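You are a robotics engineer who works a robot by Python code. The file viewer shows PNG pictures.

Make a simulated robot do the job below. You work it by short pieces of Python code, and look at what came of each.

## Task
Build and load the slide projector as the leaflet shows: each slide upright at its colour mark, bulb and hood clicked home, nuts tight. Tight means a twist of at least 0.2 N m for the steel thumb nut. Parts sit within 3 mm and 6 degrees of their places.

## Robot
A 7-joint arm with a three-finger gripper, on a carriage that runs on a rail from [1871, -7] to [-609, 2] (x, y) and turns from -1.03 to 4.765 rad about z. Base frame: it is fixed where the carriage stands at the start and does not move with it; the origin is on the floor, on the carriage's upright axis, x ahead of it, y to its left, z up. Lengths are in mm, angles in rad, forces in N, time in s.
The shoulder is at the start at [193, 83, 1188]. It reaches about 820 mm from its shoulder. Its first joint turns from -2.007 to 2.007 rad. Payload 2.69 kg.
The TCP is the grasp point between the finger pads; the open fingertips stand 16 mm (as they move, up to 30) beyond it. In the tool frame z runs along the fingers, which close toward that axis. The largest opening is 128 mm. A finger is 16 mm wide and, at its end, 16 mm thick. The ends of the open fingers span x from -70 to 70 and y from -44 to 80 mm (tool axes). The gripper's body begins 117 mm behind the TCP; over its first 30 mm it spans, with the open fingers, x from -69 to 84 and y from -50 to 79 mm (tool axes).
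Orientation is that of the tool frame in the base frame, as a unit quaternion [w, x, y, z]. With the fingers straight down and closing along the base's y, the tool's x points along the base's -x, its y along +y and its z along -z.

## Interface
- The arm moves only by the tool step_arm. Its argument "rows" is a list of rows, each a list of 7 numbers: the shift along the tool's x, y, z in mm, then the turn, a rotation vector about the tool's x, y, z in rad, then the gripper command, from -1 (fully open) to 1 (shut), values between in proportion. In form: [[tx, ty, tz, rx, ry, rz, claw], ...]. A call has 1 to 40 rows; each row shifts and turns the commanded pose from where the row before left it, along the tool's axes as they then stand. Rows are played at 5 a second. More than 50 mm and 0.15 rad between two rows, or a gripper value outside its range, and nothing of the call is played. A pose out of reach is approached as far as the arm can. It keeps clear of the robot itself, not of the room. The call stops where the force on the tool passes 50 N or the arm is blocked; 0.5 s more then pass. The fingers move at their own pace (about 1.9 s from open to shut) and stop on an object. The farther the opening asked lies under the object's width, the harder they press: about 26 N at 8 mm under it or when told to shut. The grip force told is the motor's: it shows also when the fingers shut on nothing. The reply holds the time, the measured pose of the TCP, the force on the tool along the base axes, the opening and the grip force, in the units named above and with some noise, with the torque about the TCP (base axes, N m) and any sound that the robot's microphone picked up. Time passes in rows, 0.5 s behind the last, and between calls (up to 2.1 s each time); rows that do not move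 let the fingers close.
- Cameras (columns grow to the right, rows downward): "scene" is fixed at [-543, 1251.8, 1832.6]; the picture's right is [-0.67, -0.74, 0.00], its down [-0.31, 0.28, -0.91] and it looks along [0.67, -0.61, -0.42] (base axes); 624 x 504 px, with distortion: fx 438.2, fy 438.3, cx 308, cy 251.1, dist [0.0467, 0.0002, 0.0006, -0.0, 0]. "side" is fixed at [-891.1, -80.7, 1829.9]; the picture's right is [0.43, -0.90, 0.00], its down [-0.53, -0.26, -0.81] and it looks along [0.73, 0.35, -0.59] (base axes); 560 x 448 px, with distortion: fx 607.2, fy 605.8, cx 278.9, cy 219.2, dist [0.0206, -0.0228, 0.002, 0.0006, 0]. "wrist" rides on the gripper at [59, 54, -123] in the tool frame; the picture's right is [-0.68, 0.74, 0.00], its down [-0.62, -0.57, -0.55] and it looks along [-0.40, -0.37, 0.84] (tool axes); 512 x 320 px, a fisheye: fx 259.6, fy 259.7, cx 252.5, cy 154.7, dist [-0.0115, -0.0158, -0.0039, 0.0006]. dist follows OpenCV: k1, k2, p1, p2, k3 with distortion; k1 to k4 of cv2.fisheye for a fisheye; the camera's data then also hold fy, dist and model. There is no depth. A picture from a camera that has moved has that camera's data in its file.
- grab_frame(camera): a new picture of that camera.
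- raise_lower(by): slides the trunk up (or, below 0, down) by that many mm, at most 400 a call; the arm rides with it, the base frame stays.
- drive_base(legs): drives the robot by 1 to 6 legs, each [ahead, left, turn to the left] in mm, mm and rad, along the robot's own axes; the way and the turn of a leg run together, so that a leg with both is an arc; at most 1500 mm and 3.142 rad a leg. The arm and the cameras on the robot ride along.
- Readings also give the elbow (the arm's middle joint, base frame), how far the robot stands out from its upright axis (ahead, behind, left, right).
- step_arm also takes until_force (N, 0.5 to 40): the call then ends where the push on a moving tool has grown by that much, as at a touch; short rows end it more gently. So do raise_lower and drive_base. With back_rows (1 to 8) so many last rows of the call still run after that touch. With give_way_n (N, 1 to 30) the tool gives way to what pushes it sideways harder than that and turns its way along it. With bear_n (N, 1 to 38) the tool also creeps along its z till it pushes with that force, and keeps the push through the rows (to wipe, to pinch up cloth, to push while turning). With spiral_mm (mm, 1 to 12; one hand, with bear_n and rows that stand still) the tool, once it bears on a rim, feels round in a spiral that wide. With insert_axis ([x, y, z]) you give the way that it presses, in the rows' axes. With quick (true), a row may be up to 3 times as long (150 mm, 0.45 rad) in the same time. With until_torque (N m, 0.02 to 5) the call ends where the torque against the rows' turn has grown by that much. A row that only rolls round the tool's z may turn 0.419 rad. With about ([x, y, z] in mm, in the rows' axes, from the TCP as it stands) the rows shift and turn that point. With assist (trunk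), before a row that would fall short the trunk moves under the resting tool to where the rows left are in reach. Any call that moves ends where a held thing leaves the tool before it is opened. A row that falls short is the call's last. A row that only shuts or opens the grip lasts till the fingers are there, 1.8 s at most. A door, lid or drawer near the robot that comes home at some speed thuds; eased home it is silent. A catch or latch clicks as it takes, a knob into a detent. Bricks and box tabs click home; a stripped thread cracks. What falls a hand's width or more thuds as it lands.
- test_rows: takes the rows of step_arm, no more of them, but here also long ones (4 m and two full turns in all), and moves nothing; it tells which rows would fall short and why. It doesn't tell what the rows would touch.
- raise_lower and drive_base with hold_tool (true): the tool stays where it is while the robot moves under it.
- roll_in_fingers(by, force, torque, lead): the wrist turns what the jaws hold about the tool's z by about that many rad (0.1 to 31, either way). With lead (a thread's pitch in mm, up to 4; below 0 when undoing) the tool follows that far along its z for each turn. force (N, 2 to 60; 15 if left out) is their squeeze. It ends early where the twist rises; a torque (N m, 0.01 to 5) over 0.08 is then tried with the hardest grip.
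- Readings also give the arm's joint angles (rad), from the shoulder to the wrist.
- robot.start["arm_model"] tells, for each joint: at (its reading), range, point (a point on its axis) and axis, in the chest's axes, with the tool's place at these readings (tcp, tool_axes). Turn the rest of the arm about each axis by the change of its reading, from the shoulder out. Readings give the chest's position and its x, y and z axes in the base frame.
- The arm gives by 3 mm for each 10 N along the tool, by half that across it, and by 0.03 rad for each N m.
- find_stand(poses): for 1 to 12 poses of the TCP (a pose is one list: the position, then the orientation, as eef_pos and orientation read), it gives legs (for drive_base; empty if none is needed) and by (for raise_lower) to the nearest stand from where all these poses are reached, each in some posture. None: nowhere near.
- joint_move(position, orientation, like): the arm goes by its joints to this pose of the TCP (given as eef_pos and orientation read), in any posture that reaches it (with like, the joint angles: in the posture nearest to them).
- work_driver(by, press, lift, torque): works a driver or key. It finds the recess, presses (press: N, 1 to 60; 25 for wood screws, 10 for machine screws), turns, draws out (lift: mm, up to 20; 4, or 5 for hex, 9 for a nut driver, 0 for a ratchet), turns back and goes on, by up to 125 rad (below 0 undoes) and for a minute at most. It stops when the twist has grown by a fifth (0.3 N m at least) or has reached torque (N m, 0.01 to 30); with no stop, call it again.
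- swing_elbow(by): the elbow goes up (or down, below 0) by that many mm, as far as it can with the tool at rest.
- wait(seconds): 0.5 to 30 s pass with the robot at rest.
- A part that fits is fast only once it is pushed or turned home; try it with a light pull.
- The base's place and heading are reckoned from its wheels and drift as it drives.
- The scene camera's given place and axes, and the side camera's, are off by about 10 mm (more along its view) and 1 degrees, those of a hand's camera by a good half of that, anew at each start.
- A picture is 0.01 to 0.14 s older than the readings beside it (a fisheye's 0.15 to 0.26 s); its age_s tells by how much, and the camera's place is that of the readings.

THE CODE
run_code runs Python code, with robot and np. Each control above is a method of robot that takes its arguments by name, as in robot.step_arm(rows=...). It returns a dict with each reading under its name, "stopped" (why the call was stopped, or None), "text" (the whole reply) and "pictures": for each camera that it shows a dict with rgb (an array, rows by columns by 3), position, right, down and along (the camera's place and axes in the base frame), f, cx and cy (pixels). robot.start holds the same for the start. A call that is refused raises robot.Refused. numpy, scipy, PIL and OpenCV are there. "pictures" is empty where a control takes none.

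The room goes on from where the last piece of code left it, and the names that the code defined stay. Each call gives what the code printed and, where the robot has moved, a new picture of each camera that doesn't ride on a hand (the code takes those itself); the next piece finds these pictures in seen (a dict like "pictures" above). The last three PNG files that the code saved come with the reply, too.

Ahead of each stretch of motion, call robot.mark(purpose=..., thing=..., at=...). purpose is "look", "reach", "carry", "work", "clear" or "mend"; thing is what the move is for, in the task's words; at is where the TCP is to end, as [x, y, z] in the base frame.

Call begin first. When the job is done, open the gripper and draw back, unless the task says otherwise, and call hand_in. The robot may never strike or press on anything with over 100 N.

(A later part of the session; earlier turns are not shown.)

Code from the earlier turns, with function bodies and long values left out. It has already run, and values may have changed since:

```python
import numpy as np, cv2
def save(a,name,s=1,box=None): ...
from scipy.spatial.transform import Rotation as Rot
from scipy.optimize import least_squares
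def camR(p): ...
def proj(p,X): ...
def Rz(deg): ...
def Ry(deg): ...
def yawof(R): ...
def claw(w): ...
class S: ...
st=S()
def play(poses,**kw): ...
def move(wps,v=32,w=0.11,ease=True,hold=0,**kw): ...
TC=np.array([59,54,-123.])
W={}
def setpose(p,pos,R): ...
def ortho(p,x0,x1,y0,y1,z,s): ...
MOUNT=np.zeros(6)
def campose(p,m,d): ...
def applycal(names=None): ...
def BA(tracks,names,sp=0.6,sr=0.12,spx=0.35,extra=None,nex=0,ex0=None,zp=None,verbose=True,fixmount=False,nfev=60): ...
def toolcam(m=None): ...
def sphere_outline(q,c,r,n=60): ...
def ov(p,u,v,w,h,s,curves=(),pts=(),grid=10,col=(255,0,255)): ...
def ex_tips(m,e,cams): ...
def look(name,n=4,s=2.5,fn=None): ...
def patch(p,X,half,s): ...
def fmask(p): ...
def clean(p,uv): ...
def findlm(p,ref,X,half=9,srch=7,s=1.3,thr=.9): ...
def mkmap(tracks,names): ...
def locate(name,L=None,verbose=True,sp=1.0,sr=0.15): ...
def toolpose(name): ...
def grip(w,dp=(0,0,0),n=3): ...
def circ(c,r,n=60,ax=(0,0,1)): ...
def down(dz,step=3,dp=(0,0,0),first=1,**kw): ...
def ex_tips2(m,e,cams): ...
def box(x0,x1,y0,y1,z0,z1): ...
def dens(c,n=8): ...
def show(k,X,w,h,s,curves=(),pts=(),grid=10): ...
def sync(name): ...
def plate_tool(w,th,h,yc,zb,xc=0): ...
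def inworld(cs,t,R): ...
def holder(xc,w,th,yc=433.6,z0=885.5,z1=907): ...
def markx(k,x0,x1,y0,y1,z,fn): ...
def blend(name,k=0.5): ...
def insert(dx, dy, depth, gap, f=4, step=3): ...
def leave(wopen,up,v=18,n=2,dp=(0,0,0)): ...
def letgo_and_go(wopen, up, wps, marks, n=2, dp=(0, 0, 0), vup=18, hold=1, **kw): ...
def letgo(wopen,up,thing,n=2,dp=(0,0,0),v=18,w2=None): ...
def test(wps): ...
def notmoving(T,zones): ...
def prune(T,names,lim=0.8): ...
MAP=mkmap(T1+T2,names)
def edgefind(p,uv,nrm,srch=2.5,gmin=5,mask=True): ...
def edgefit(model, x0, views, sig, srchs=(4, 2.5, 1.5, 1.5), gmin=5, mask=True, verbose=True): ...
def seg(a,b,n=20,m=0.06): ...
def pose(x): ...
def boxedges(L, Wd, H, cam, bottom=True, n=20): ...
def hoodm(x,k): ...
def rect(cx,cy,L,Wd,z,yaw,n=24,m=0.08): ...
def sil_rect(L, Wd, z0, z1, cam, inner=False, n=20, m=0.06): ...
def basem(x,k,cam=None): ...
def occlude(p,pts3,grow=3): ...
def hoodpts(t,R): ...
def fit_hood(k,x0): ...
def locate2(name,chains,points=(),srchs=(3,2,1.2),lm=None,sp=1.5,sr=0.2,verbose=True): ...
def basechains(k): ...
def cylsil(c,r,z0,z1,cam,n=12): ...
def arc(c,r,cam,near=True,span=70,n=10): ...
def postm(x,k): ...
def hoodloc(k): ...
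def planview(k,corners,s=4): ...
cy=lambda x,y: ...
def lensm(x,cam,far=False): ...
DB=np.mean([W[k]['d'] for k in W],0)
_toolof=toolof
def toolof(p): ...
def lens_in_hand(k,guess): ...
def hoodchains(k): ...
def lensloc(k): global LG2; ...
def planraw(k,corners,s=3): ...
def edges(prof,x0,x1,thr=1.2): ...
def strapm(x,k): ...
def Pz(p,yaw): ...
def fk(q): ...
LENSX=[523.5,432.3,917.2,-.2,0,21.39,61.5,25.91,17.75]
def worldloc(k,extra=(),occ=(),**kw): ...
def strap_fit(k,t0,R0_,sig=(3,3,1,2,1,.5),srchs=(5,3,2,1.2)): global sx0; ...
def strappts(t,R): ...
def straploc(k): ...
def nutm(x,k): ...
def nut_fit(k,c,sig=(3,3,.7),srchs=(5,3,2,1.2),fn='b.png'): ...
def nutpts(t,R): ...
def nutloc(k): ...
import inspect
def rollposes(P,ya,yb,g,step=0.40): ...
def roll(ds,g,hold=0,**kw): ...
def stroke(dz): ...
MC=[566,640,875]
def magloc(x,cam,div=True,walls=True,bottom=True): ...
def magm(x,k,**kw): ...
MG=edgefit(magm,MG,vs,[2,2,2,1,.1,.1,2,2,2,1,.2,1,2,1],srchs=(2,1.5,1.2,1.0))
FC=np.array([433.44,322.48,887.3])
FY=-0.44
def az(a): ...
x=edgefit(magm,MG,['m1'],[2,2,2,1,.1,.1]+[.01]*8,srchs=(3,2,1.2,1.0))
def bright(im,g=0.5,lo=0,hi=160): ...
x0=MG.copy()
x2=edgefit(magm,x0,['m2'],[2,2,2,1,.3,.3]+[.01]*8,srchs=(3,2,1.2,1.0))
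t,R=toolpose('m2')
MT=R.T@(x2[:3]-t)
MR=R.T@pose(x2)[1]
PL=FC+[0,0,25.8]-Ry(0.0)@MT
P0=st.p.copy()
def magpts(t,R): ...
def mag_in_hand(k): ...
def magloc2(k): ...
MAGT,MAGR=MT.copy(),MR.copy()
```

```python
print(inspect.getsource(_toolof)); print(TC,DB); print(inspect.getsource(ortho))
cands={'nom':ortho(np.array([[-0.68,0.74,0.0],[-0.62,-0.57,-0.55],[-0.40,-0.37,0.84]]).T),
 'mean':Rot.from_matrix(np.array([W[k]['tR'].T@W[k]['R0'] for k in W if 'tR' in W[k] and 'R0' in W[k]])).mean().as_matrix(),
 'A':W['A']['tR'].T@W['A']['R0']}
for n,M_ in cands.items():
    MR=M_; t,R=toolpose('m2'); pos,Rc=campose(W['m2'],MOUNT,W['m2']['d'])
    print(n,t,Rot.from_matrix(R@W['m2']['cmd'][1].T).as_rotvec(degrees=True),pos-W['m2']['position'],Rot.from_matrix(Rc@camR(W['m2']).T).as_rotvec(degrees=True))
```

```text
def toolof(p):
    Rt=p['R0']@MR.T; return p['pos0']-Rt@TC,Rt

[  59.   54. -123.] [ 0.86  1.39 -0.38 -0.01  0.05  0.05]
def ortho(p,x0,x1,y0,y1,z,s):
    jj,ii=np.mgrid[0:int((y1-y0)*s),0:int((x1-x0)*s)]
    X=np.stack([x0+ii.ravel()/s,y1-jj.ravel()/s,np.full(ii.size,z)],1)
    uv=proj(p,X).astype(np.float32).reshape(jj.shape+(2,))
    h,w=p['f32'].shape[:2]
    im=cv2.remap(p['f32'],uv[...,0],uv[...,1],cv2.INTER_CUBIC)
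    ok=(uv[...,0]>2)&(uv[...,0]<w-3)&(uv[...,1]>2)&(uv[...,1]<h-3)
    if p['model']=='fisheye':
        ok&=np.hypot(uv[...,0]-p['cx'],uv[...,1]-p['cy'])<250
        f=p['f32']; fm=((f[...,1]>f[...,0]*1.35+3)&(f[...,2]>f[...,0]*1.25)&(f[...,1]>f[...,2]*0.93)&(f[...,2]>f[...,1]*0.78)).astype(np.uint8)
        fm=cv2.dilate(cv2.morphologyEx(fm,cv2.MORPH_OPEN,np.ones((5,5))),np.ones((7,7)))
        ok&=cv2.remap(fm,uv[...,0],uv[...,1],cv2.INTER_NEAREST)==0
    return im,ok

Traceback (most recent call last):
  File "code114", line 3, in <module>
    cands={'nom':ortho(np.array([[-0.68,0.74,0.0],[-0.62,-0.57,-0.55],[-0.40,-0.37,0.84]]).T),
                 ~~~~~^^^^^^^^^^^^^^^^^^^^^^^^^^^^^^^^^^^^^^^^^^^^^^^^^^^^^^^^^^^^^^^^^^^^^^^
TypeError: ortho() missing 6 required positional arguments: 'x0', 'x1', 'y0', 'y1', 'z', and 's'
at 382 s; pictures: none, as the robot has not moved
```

```python
def orth3(M): U,_,Vt=np.linalg.svd(M); return U@Vt
cands={'nom':orth3(np.array([[-0.68,0.74,0.0],[-0.62,-0.57,-0.55],[-0.40,-0.37,0.84]]).T),
 'mean':Rot.from_matrix(np.array([W[k]['tR'].T@W[k]['R0'] for k in W if 'tR' in W[k] and 'R0' in W[k]])).mean().as_matrix(),
 'A':W['A']['tR'].T@W['A']['R0']}
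np.set_printoptions(precision=3)
for n,M_ in cands.items():
    MR=M_; t,R=toolpose('m2'); pos,Rc=campose(W['m2'],MOUNT,W['m2']['d'])
    print(n,t,Rot.from_matrix(R@W['m2']['cmd'][1].T).as_rotvec(degrees=True),pos-W['m2']['position'],Rot.from_matrix(Rc@camR(W['m2']).T).as_rotvec(degrees=True))
ks=['m2','m1','n14','n9','n7','A','u']
def f_(v):
    global MR
    MR=Rot.from_rotvec(v,degrees=True).as_matrix()@cands['mean']
    return np.concatenate([campose(W[k],MOUNT,W[k]['d'])[0]-W[k]['position'] for k in ks]+[20*Rot.from_matrix(campose(W[k],MOUNT,W[k]['d'])[1]@camR(W[k]).T).as_rotvec(degrees=True) for k in ks])
o=least_squares(f_,np.zeros(3)); print(o.x,abs(f_(o.x)).max()); MR0=MR.copy(); print(MR)
t,R=toolpose('m2'); print(t,Rot.from_matrix(R@W['m2']['cmd'][1].T).as_rotvec(degrees=True))
np.set_printoptions(precision=2)
```

```text
nom [571.82  651.368 894.527] [0.206 0.21  0.513] [ 0.015  0.003 -0.028] [-0.001  0.     0.002]
mean [572.038 650.925 894.218] [-0.002  0.117  0.5  ] [0.013 0.001 0.009] [-0.001 -0.    -0.001]
A [572.343 650.632 893.997] [-0.14  -0.02   0.492] [ 0.012 -0.001  0.034] [-0.    -0.001 -0.002]
[-0.039  0.036 -0.077] 5.4531313448454916e-11
[[-0.676 -0.616 -0.404]
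 [ 0.737 -0.566 -0.37 ]
 [-0.    -0.548  0.837]]
[572.134 651.056 894.291] [0.05  0.122 0.424]
at 382 s; pictures: none, as the robot has not moved
```

```python
def mag_in_hand(k):
    t,R=toolpose(k); Rm=R@MAGR; c=t+R@MAGT; x0=MG.copy(); x0[:3]=c; x0[3]=np.degrees(np.arctan2(Rm[1,0],Rm[0,0])); x0[4:6]=Rot.from_matrix(Rm@Rz(x0[3]).T).as_rotvec(degrees=True)[:2]; return x0
W['m3'].pop('d',None); W['m3'].pop('fm',None); applycal(['m3'])
x3=magloc2('m3')
save(bright(show('m3',[375,335,890],150,130,7,magm(x3,'m3')+W['m3']['ch'],grid=0),0.7,10,180),'c.png')
```

```text
locate2 m3 119 27 med 0.15 d [-1.55 -0.48  0.19 -0.17 -0.17  0.08] sd [0.09 0.07 0.15 0.04 0.03 0.03] 
   TCP [434.98 310.88 936.67] -cmd [-0.03  0.53 -0.  ] rot-cmd [-0.29 -0.01  0.4 ]
fit [433.41 322.93 924.     0.08  -0.33  -0.16 134.03  57.27  25.82   2.91  12.48   4.18   1.06   0.14] n 127 med 0.09 
  sd [0.09 0.11 0.23 0.13 0.26 0.21 0.01 0.01 0.01 0.01 0.01 0.01 0.01 0.01]
in tool [ 1.49 12.12 12.61] bottom centre [433.48 322.78 898.2 ] to frame [ -0.04  -0.3  -10.9 ] yaw err -0.5221304964453447
at 382 s; pictures: b.png, c.png
```

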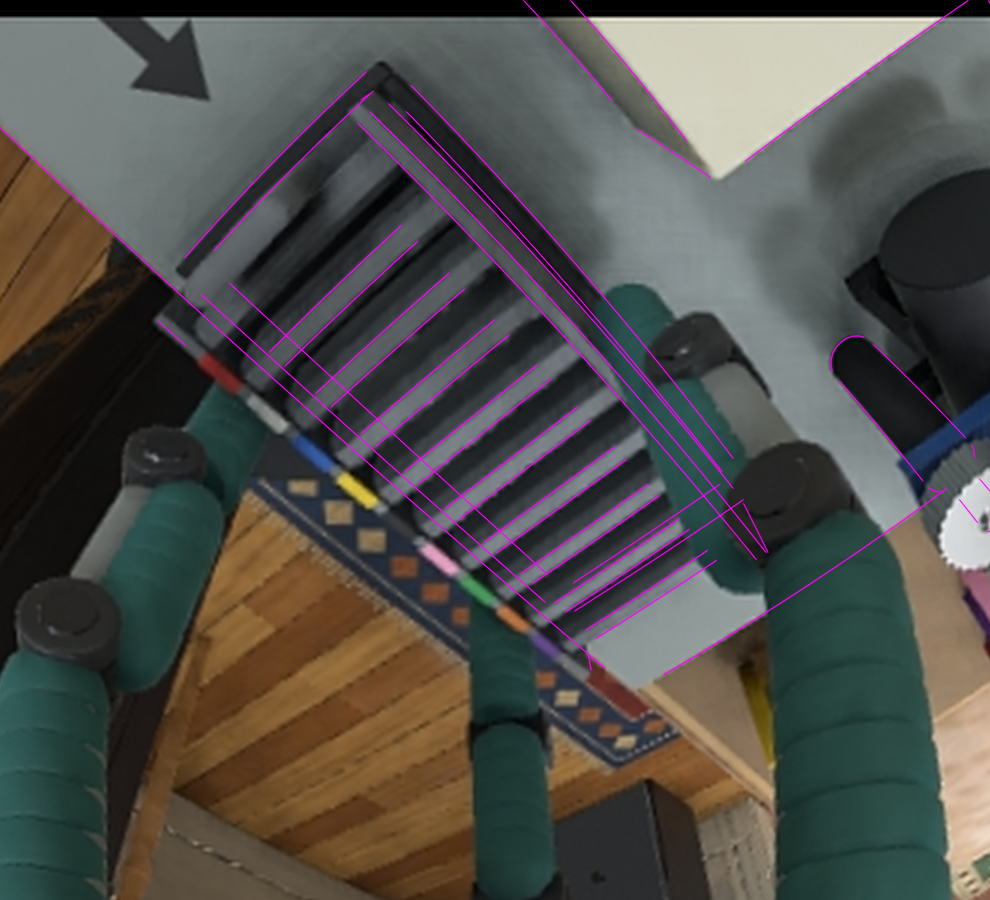

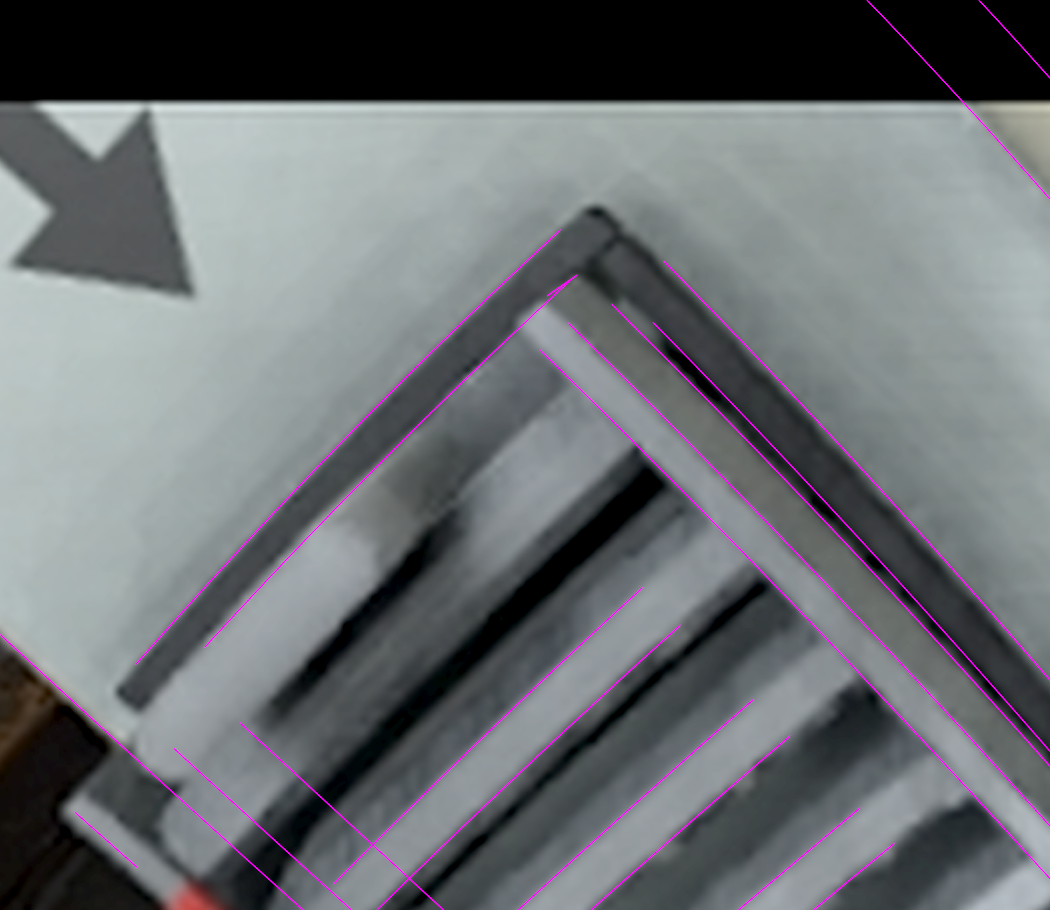

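```python
P0=st.p+[-0.1,-0.25,0]; Rn=Ry(-0.45)
r=play([(P0+[0,0,-d],Rn,st.g) for d in (0.5,2,3.6,5.2,7.5,9.5,11,12.2)],until_force=4)
look('m4',fn='a.png'); x4=magloc2('m4')
```

```text
t 383.3 p [433.7 309.3 934.1] err [-1.21 -0.8   9.63] yaw -0.2 rerr(deg) [ 0.11 -0.23  0.22] F [1.1, 0.3, 1.0] T [0.05, -0.07, 0.0] w 81.5 gf 25.3 | stopped: stopped in row 6: the force on the tool changed by as much as was asked; the commanded pose now lies on the row's line, as far along as the tool got
   >> joints allow a turn about the tool's z of: [0.873, -1.396]
   >> stopped in row 6: the force on the tool changed by as much as was asked; the commanded pose now lies on the row's line, as far along as the tool got
locate2 m4 113 30 med 0.13 d [-0.11 -1.5  -0.05 -0.04 -0.    0.17] sd [0.09 0.07 0.14 0.04 0.03 0.03] 
   TCP [435.15 310.68 932.17] -cmd [ 1.45  1.38 -1.93] rot-cmd [-0.02  0.    0.1 ]
fit [433.73 322.76 919.65  -0.45  -0.15  -0.32 134.03  57.27  25.82   2.91  12.48   4.18   1.06   0.14] n 128 med 0.09 
  sd [0.09 0.1  0.23 0.13 0.26 0.21 0.01 0.01 0.01 0.01 0.01 0.01 0.01 0.01]
in tool [ 1.49 12.06 12.53] bottom centre [433.87 322.69 893.85] to frame [-0.43 -0.21 -6.55] yaw err 0.012226340254227419
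at 383 s; pictures: scene, side, a.png, b.png
```

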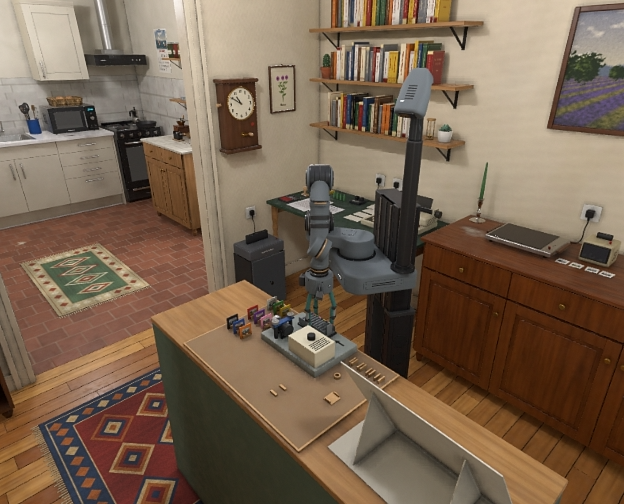

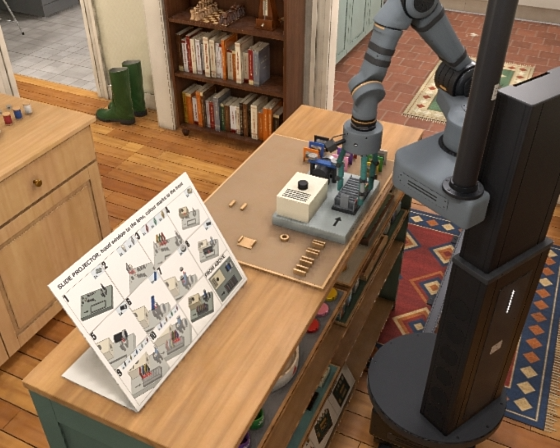

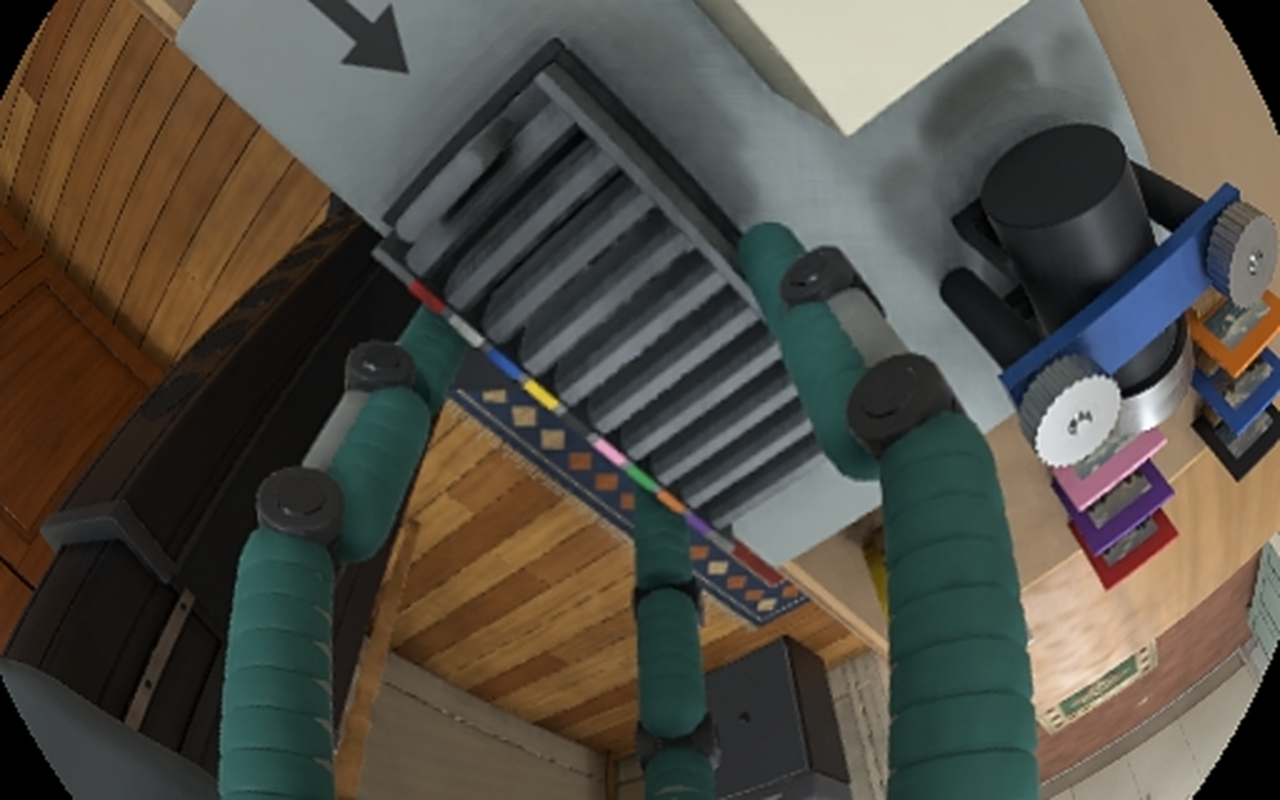

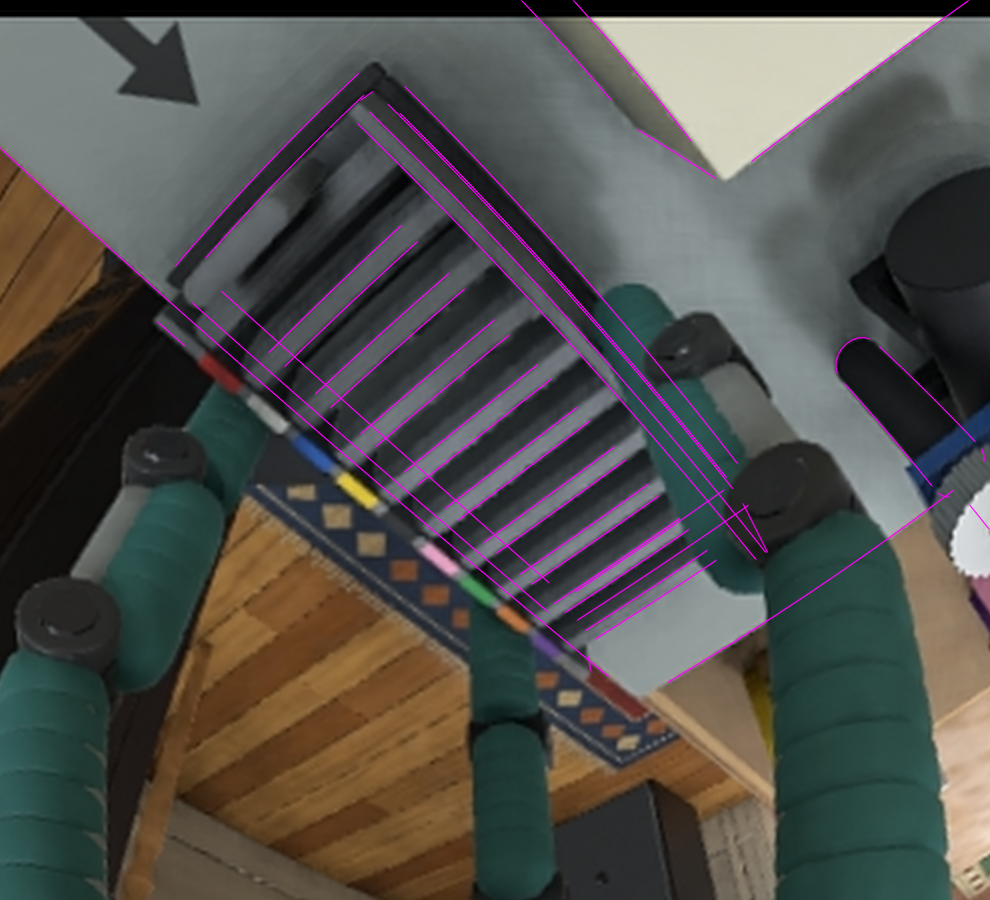

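```python
st.p=toolpose('m4')[0].copy(); st.R=Ry(-0.45); P0=st.p.copy()
r=play([(P0+np.array(d),st.R,st.g) for d in ([-0.5,-0.25,0.2],[-0.7,-0.35,0],[-0.7,-0.35,-1],[-0.7,-0.35,-2.5],[-0.6,-0.3,-4.5],[-0.6,-0.3,-6.2],[-0.6,-0.3,-7.8])],until_force=4)
look('m5',fn='a.png'); x5=magloc2('m5')
```

```text
t 385.0 p [433.3 309.  925.5] err [-1.25 -1.38  1.13] yaw -0.2 rerr(deg) [ 0.11 -0.23  0.22] F [0.5, 0.3, -1.1] T [0.0, -0.02, -0.02] w 81.5 gf 25.9 | stopped: None
   >> joints allow a turn about the tool's z of: [0.873, -1.396]
locate2 m5 114 23 med 0.14 d [-0.09 -0.95  1.73 -0.   -0.12  0.06] sd [0.09 0.07 0.14 0.04 0.03 0.03] 
   TCP [434.34 309.86 925.67] -cmd [-0.2  -0.51  1.3 ] rot-cmd [ 0.02 -0.26  0.29]
fit [432.94 321.89 913.1   -0.52  -0.28  -0.37 134.03  57.27  25.82   2.91  12.48   4.18   1.06   0.14] n 124 med 0.12 
  sd [0.09 0.11 0.23 0.13 0.29 0.21 0.01 0.01 0.01 0.01 0.01 0.01 0.01 0.01]
in tool [ 1.5  12.02 12.57] bottom centre [433.11 321.76 887.3 ] to frame [ 0.33  0.72 -0.  ] yaw err 0.0806884525132005
at 385 s; pictures: scene, side, a.png, b.png
```

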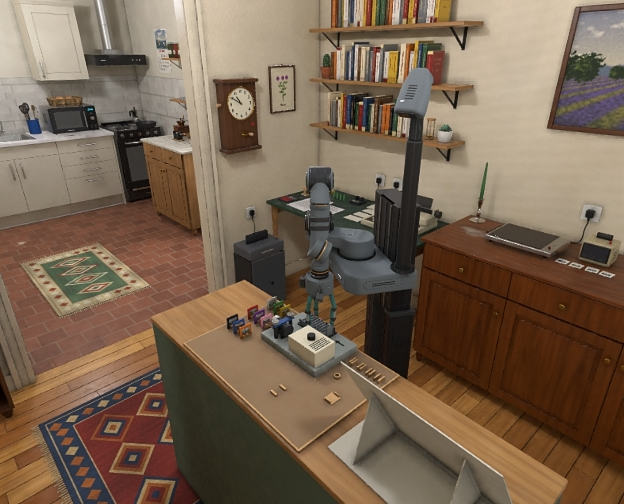

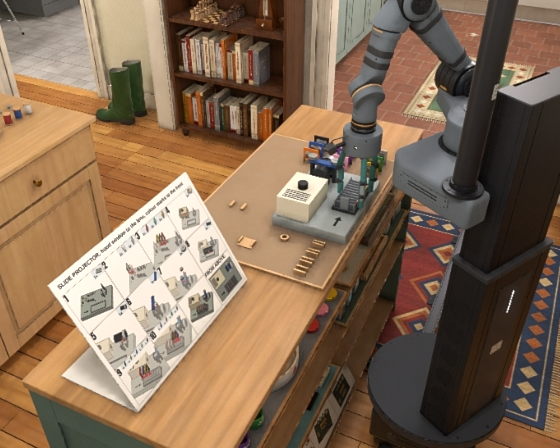

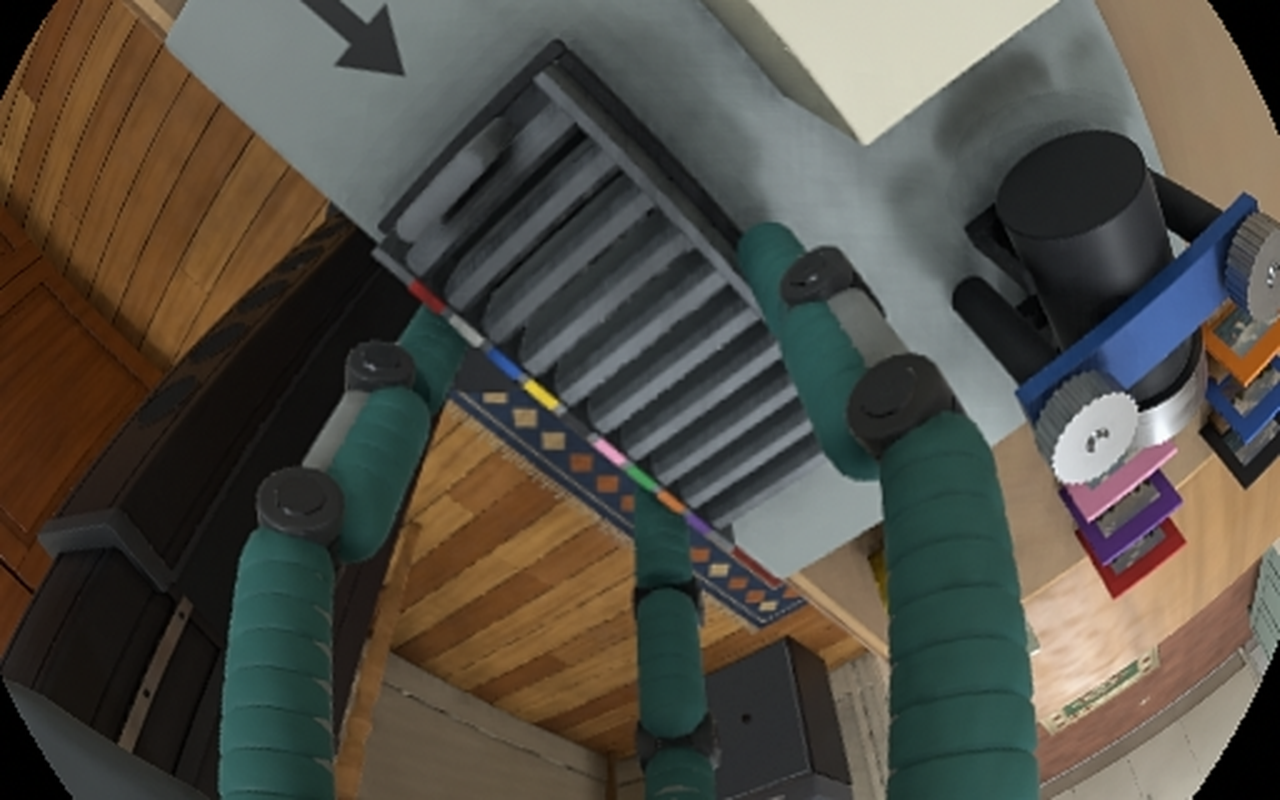

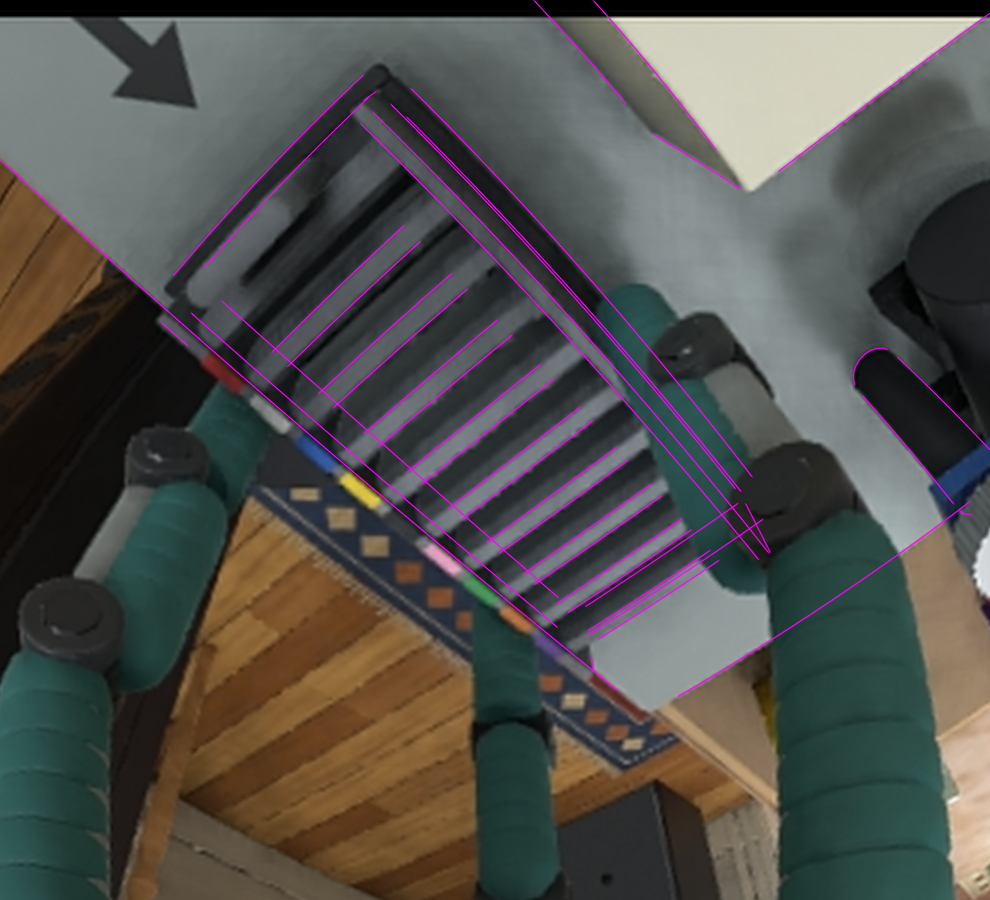

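```python
SL0={'orange':(609.5,518),'blue':(651.5,518),'black':(693,518),'pink':(609.5,423),'purple':(651.5,423),'red':(693,423),'yellow':(609.5,329),'green':(651.5,329),'white':(693,329)}
for k in W:
    p=W[k]; us=proj(p,[[x,y,895] for x,y in SL0.values()]); d=np.linalg.norm(np.array([651,423,895])-p['position'])
    n=((us[:,0]>15)&(us[:,0]<497)&(us[:,1]>15)&(us[:,1]<305)).sum()
    if n>2 and d<380: print(k,n,round(d),p['position'].round(0),'d' in p,end=' | ')
def slbox(x,y,z=908,yaw=0,w=50,th=3,h=50): return inworld(box(-th/2,th/2,-w/2,w/2,-h,0),np.array([x,y,z]),Rz(yaw))
cur=sum([slbox(*v) for v in SL0.values()],[])
for fn,k in zip('abc',['q','s','n10']): save(show(k,[651,423,890],260,200,5,cur,grid=0),fn+'.png')
```

```text
R 9 380 [ 334.  368. 1096.] True | S 9 369 [ 331.  368. 1070.] True | m 6 378 [ 349.  522. 1101.] True | q 6 205 [ 617.  496. 1084.] True | r 6 179 [ 618.  498. 1054.] True | s 6 257 [ 599.  507. 1132.] True | t 6 255 [ 608.  506. 1132.] True | y 9 311 [ 438.  368. 1116.] True | z 9 311 [ 436.  368. 1113.] True | a1 9 309 [ 437.  370. 1111.] True | a2 9 296 [ 437.  369. 1092.] True | n1 3 313 [ 397.  544. 1032.] False | n2 3 304 [ 396.  543. 1011.] False | n5 9 319 [ 429.  525. 1100.] True | n10 4 236 [ 541.  478. 1096.] True | n13 9 317 [ 417.  352. 1097.] True | n14 9 320 [ 413.  358. 1099.] True | m3 6 330 [ 369.  373. 1059.] True | m4 6 328 [ 369.  372. 1055.] True | m5 6 325 [ 368.  371. 1048.] True |
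at 385 s; pictures: a.png, b.png, c.png
```

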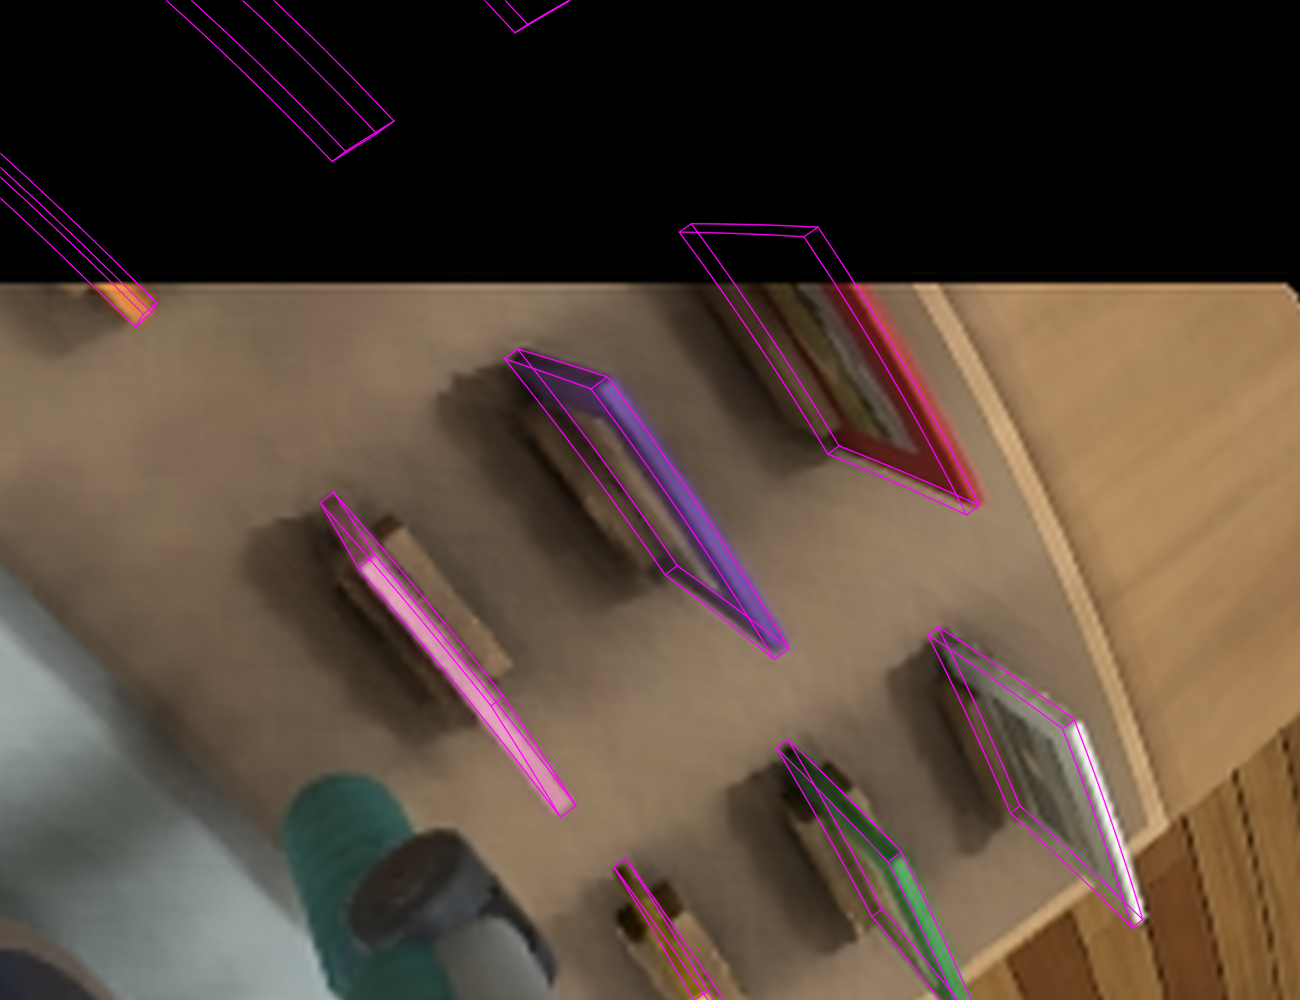

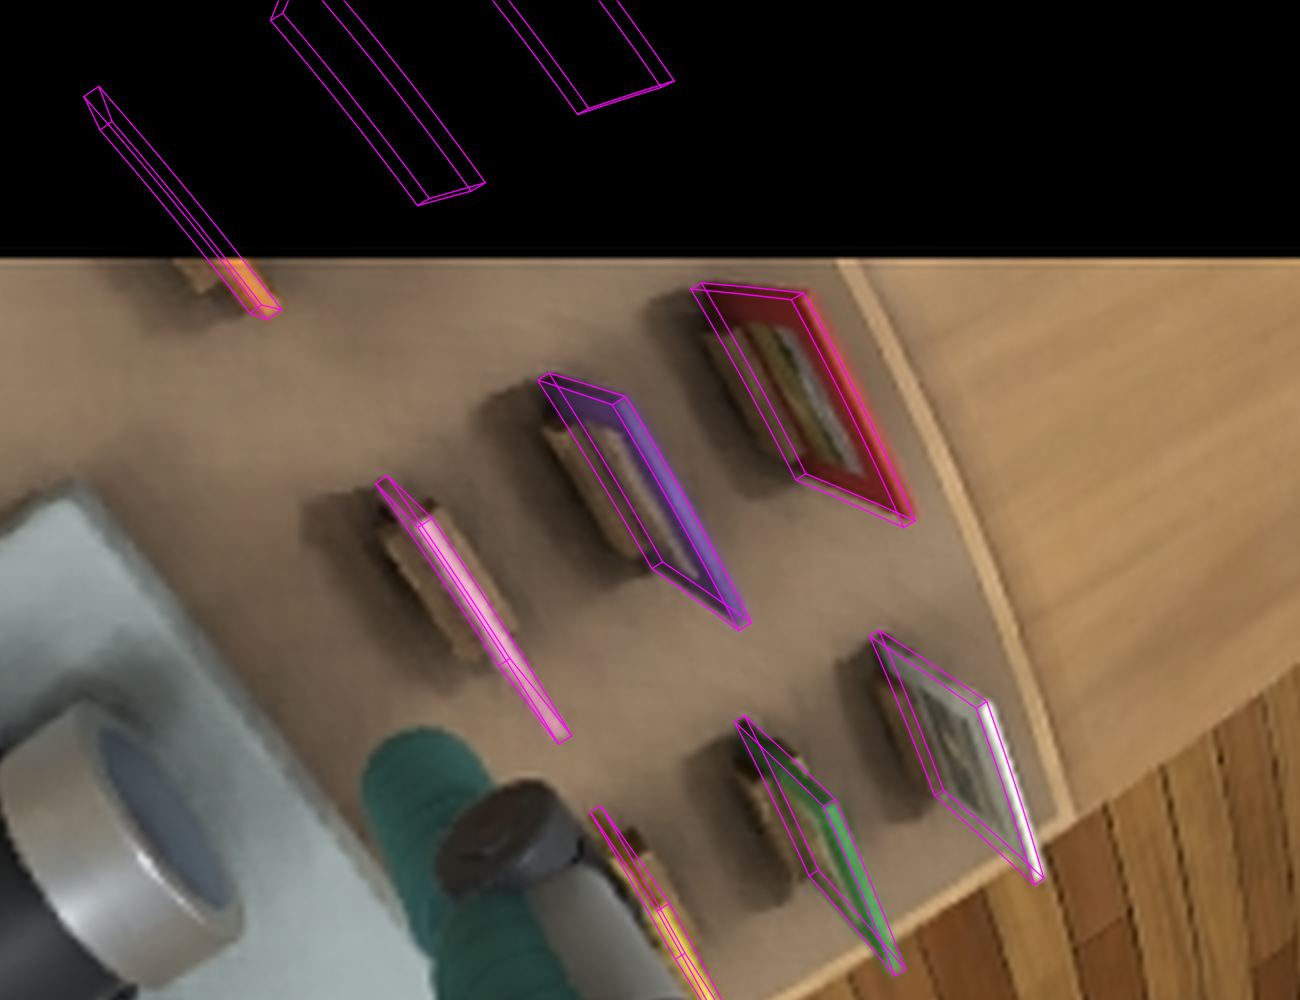

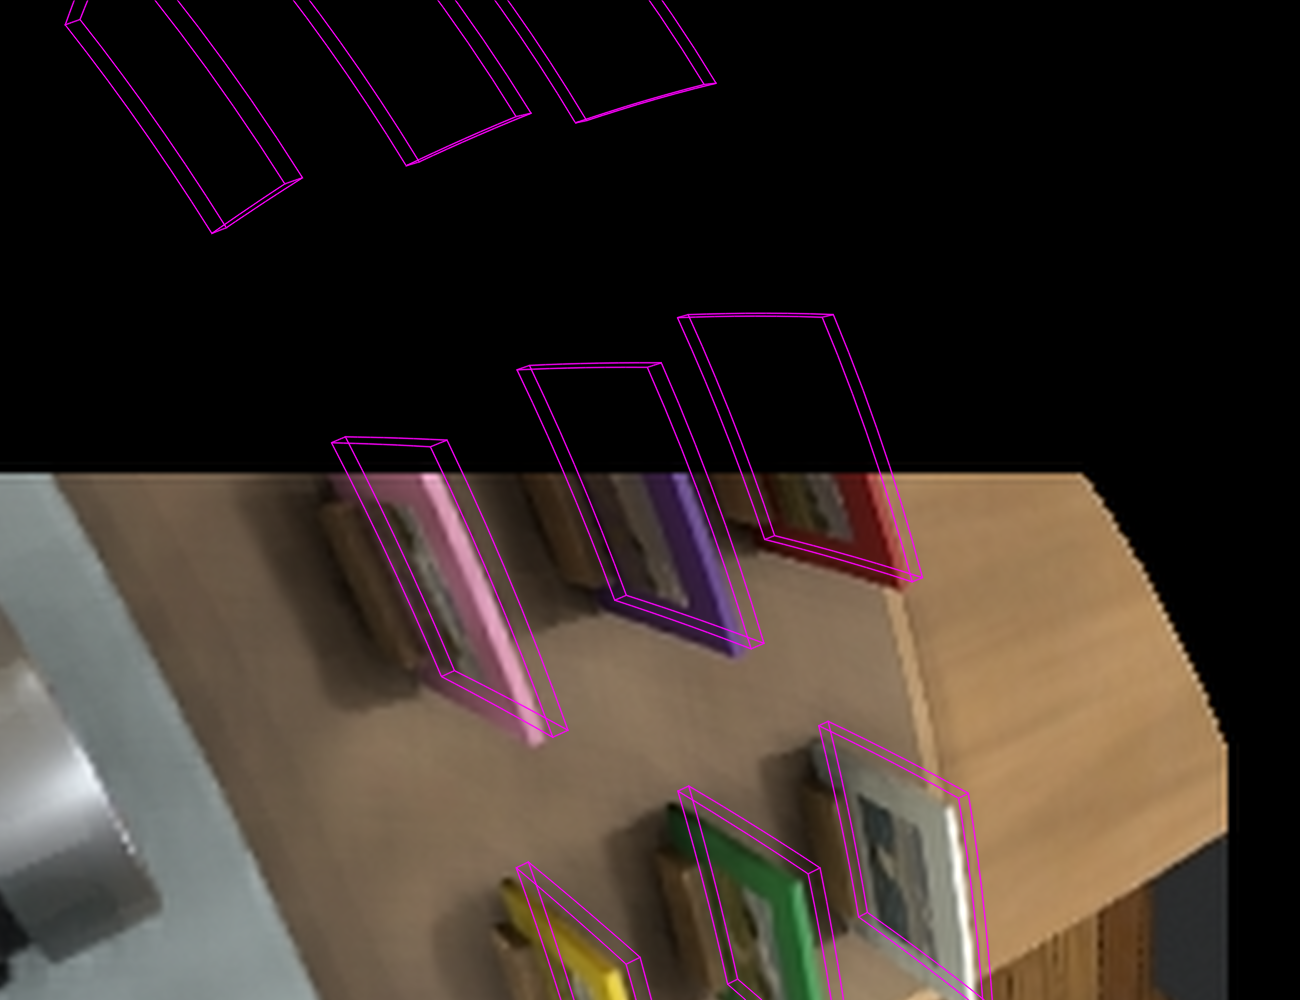

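```python
SW,STH,SH=50.0,3.0,50.0
def slide_edges(cam,w,th,h,vis=34):
    # origin: top centre; x is the normal
    E=[]; sx=1 if cam[0]>0 else -1
    for i in(-1,1): E.append(seg([i*th/2,-w/2,0],[i*th/2,w/2,0],14,.05))
    if abs(cam[0])>25:
        for j in(-1,1):
            i=-sx if j*cam[1]>w/2 else sx
            E.append(seg([i*th/2,j*w/2,0],[i*th/2,j*w/2,-vis],10,.06))
    else:
        for j in(-1,1):
            if j*cam[1]<w/2: E.append(seg([-th/2,j*w/2,0],[th/2,j*w/2,0],3,.3))
    return E
def slidem(x,k):
    t,R=pose(x); return inworld(slide_edges(R.T@(W[k]['position']-t),x[6],x[7],SH),t,R)
def slidepts(x): return np.concatenate(inworld(box(-x[7]/2,x[7]/2,-x[6]/2,x[6]/2,-SH,0),*pose(x)))
SL={n:np.array([x,y,908,-0.4,0,0,50,3.0]) for n,(x,y) in SL0.items()}
def slide_mask(k,name,extra=()):
    p=W[k]; p.pop('fm',None); fmask(p); d0=np.linalg.norm(SL[name][:3]-p['position'])
    for n,x in SL.items():
        if n!=name and np.linalg.norm(x[:3]-p['position'])<d0: occlude(p,slidepts(x),2)
    for e in extra: occlude(p,e,2)
VS=['q','r','s','t','y','a2','n5','n13','n14','m3','m5','n9','n12','n3']
for it in range(2):
  for n in SL:
    for k in VS: slide_mask(k,n,[np.concatenate(lensm(LENSX,W[k]['position']))] if k[0] in 'nmya' else [])
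    SL[n]=edgefit(slidem,SL[n],VS,[2,2,2,2,.05,1.5,1,.5],srchs=(2,1.5,1.0),verbose=False)
for n in SL: print(n,SL[n])
for k in VS: W[k].pop('fm',None)
for fn,k in zip('abc',['n5','n14','m5']): save(show(k,[651,423,890],260,170,5,sum([slidem(x,k) for x in SL.values()],[]),grid=0),fn+'.png')
```

```text
orange [609.63 518.09 906.85  -0.36  -0.    -0.05  49.63   3.  ]
blue [652.2  517.5  907.22  -0.63   0.    -0.28  49.09   3.07]
black [696.08 517.47 906.77  -0.83  -0.    -0.58  49.74   1.17]
pink [609.28 422.83 909.02  -0.26   0.    -0.1   49.81   2.93]
purple [652.28 422.47 906.69  -0.27   0.    -0.33  49.56   2.94]
red [693.79 422.13 907.02   0.07   0.    -1.05  49.53   0.  ]
yellow [608.8  328.   909.39  -0.34  -0.     1.05  49.45   3.1 ]
green [651.86 327.71 906.12  -0.17   0.     1.17  49.58   3.  ]
white [694.88 327.29 906.19  -0.07   0.01   0.19  49.66   3.22]
at 385 s; pictures: a.png, b.png, c.png
```

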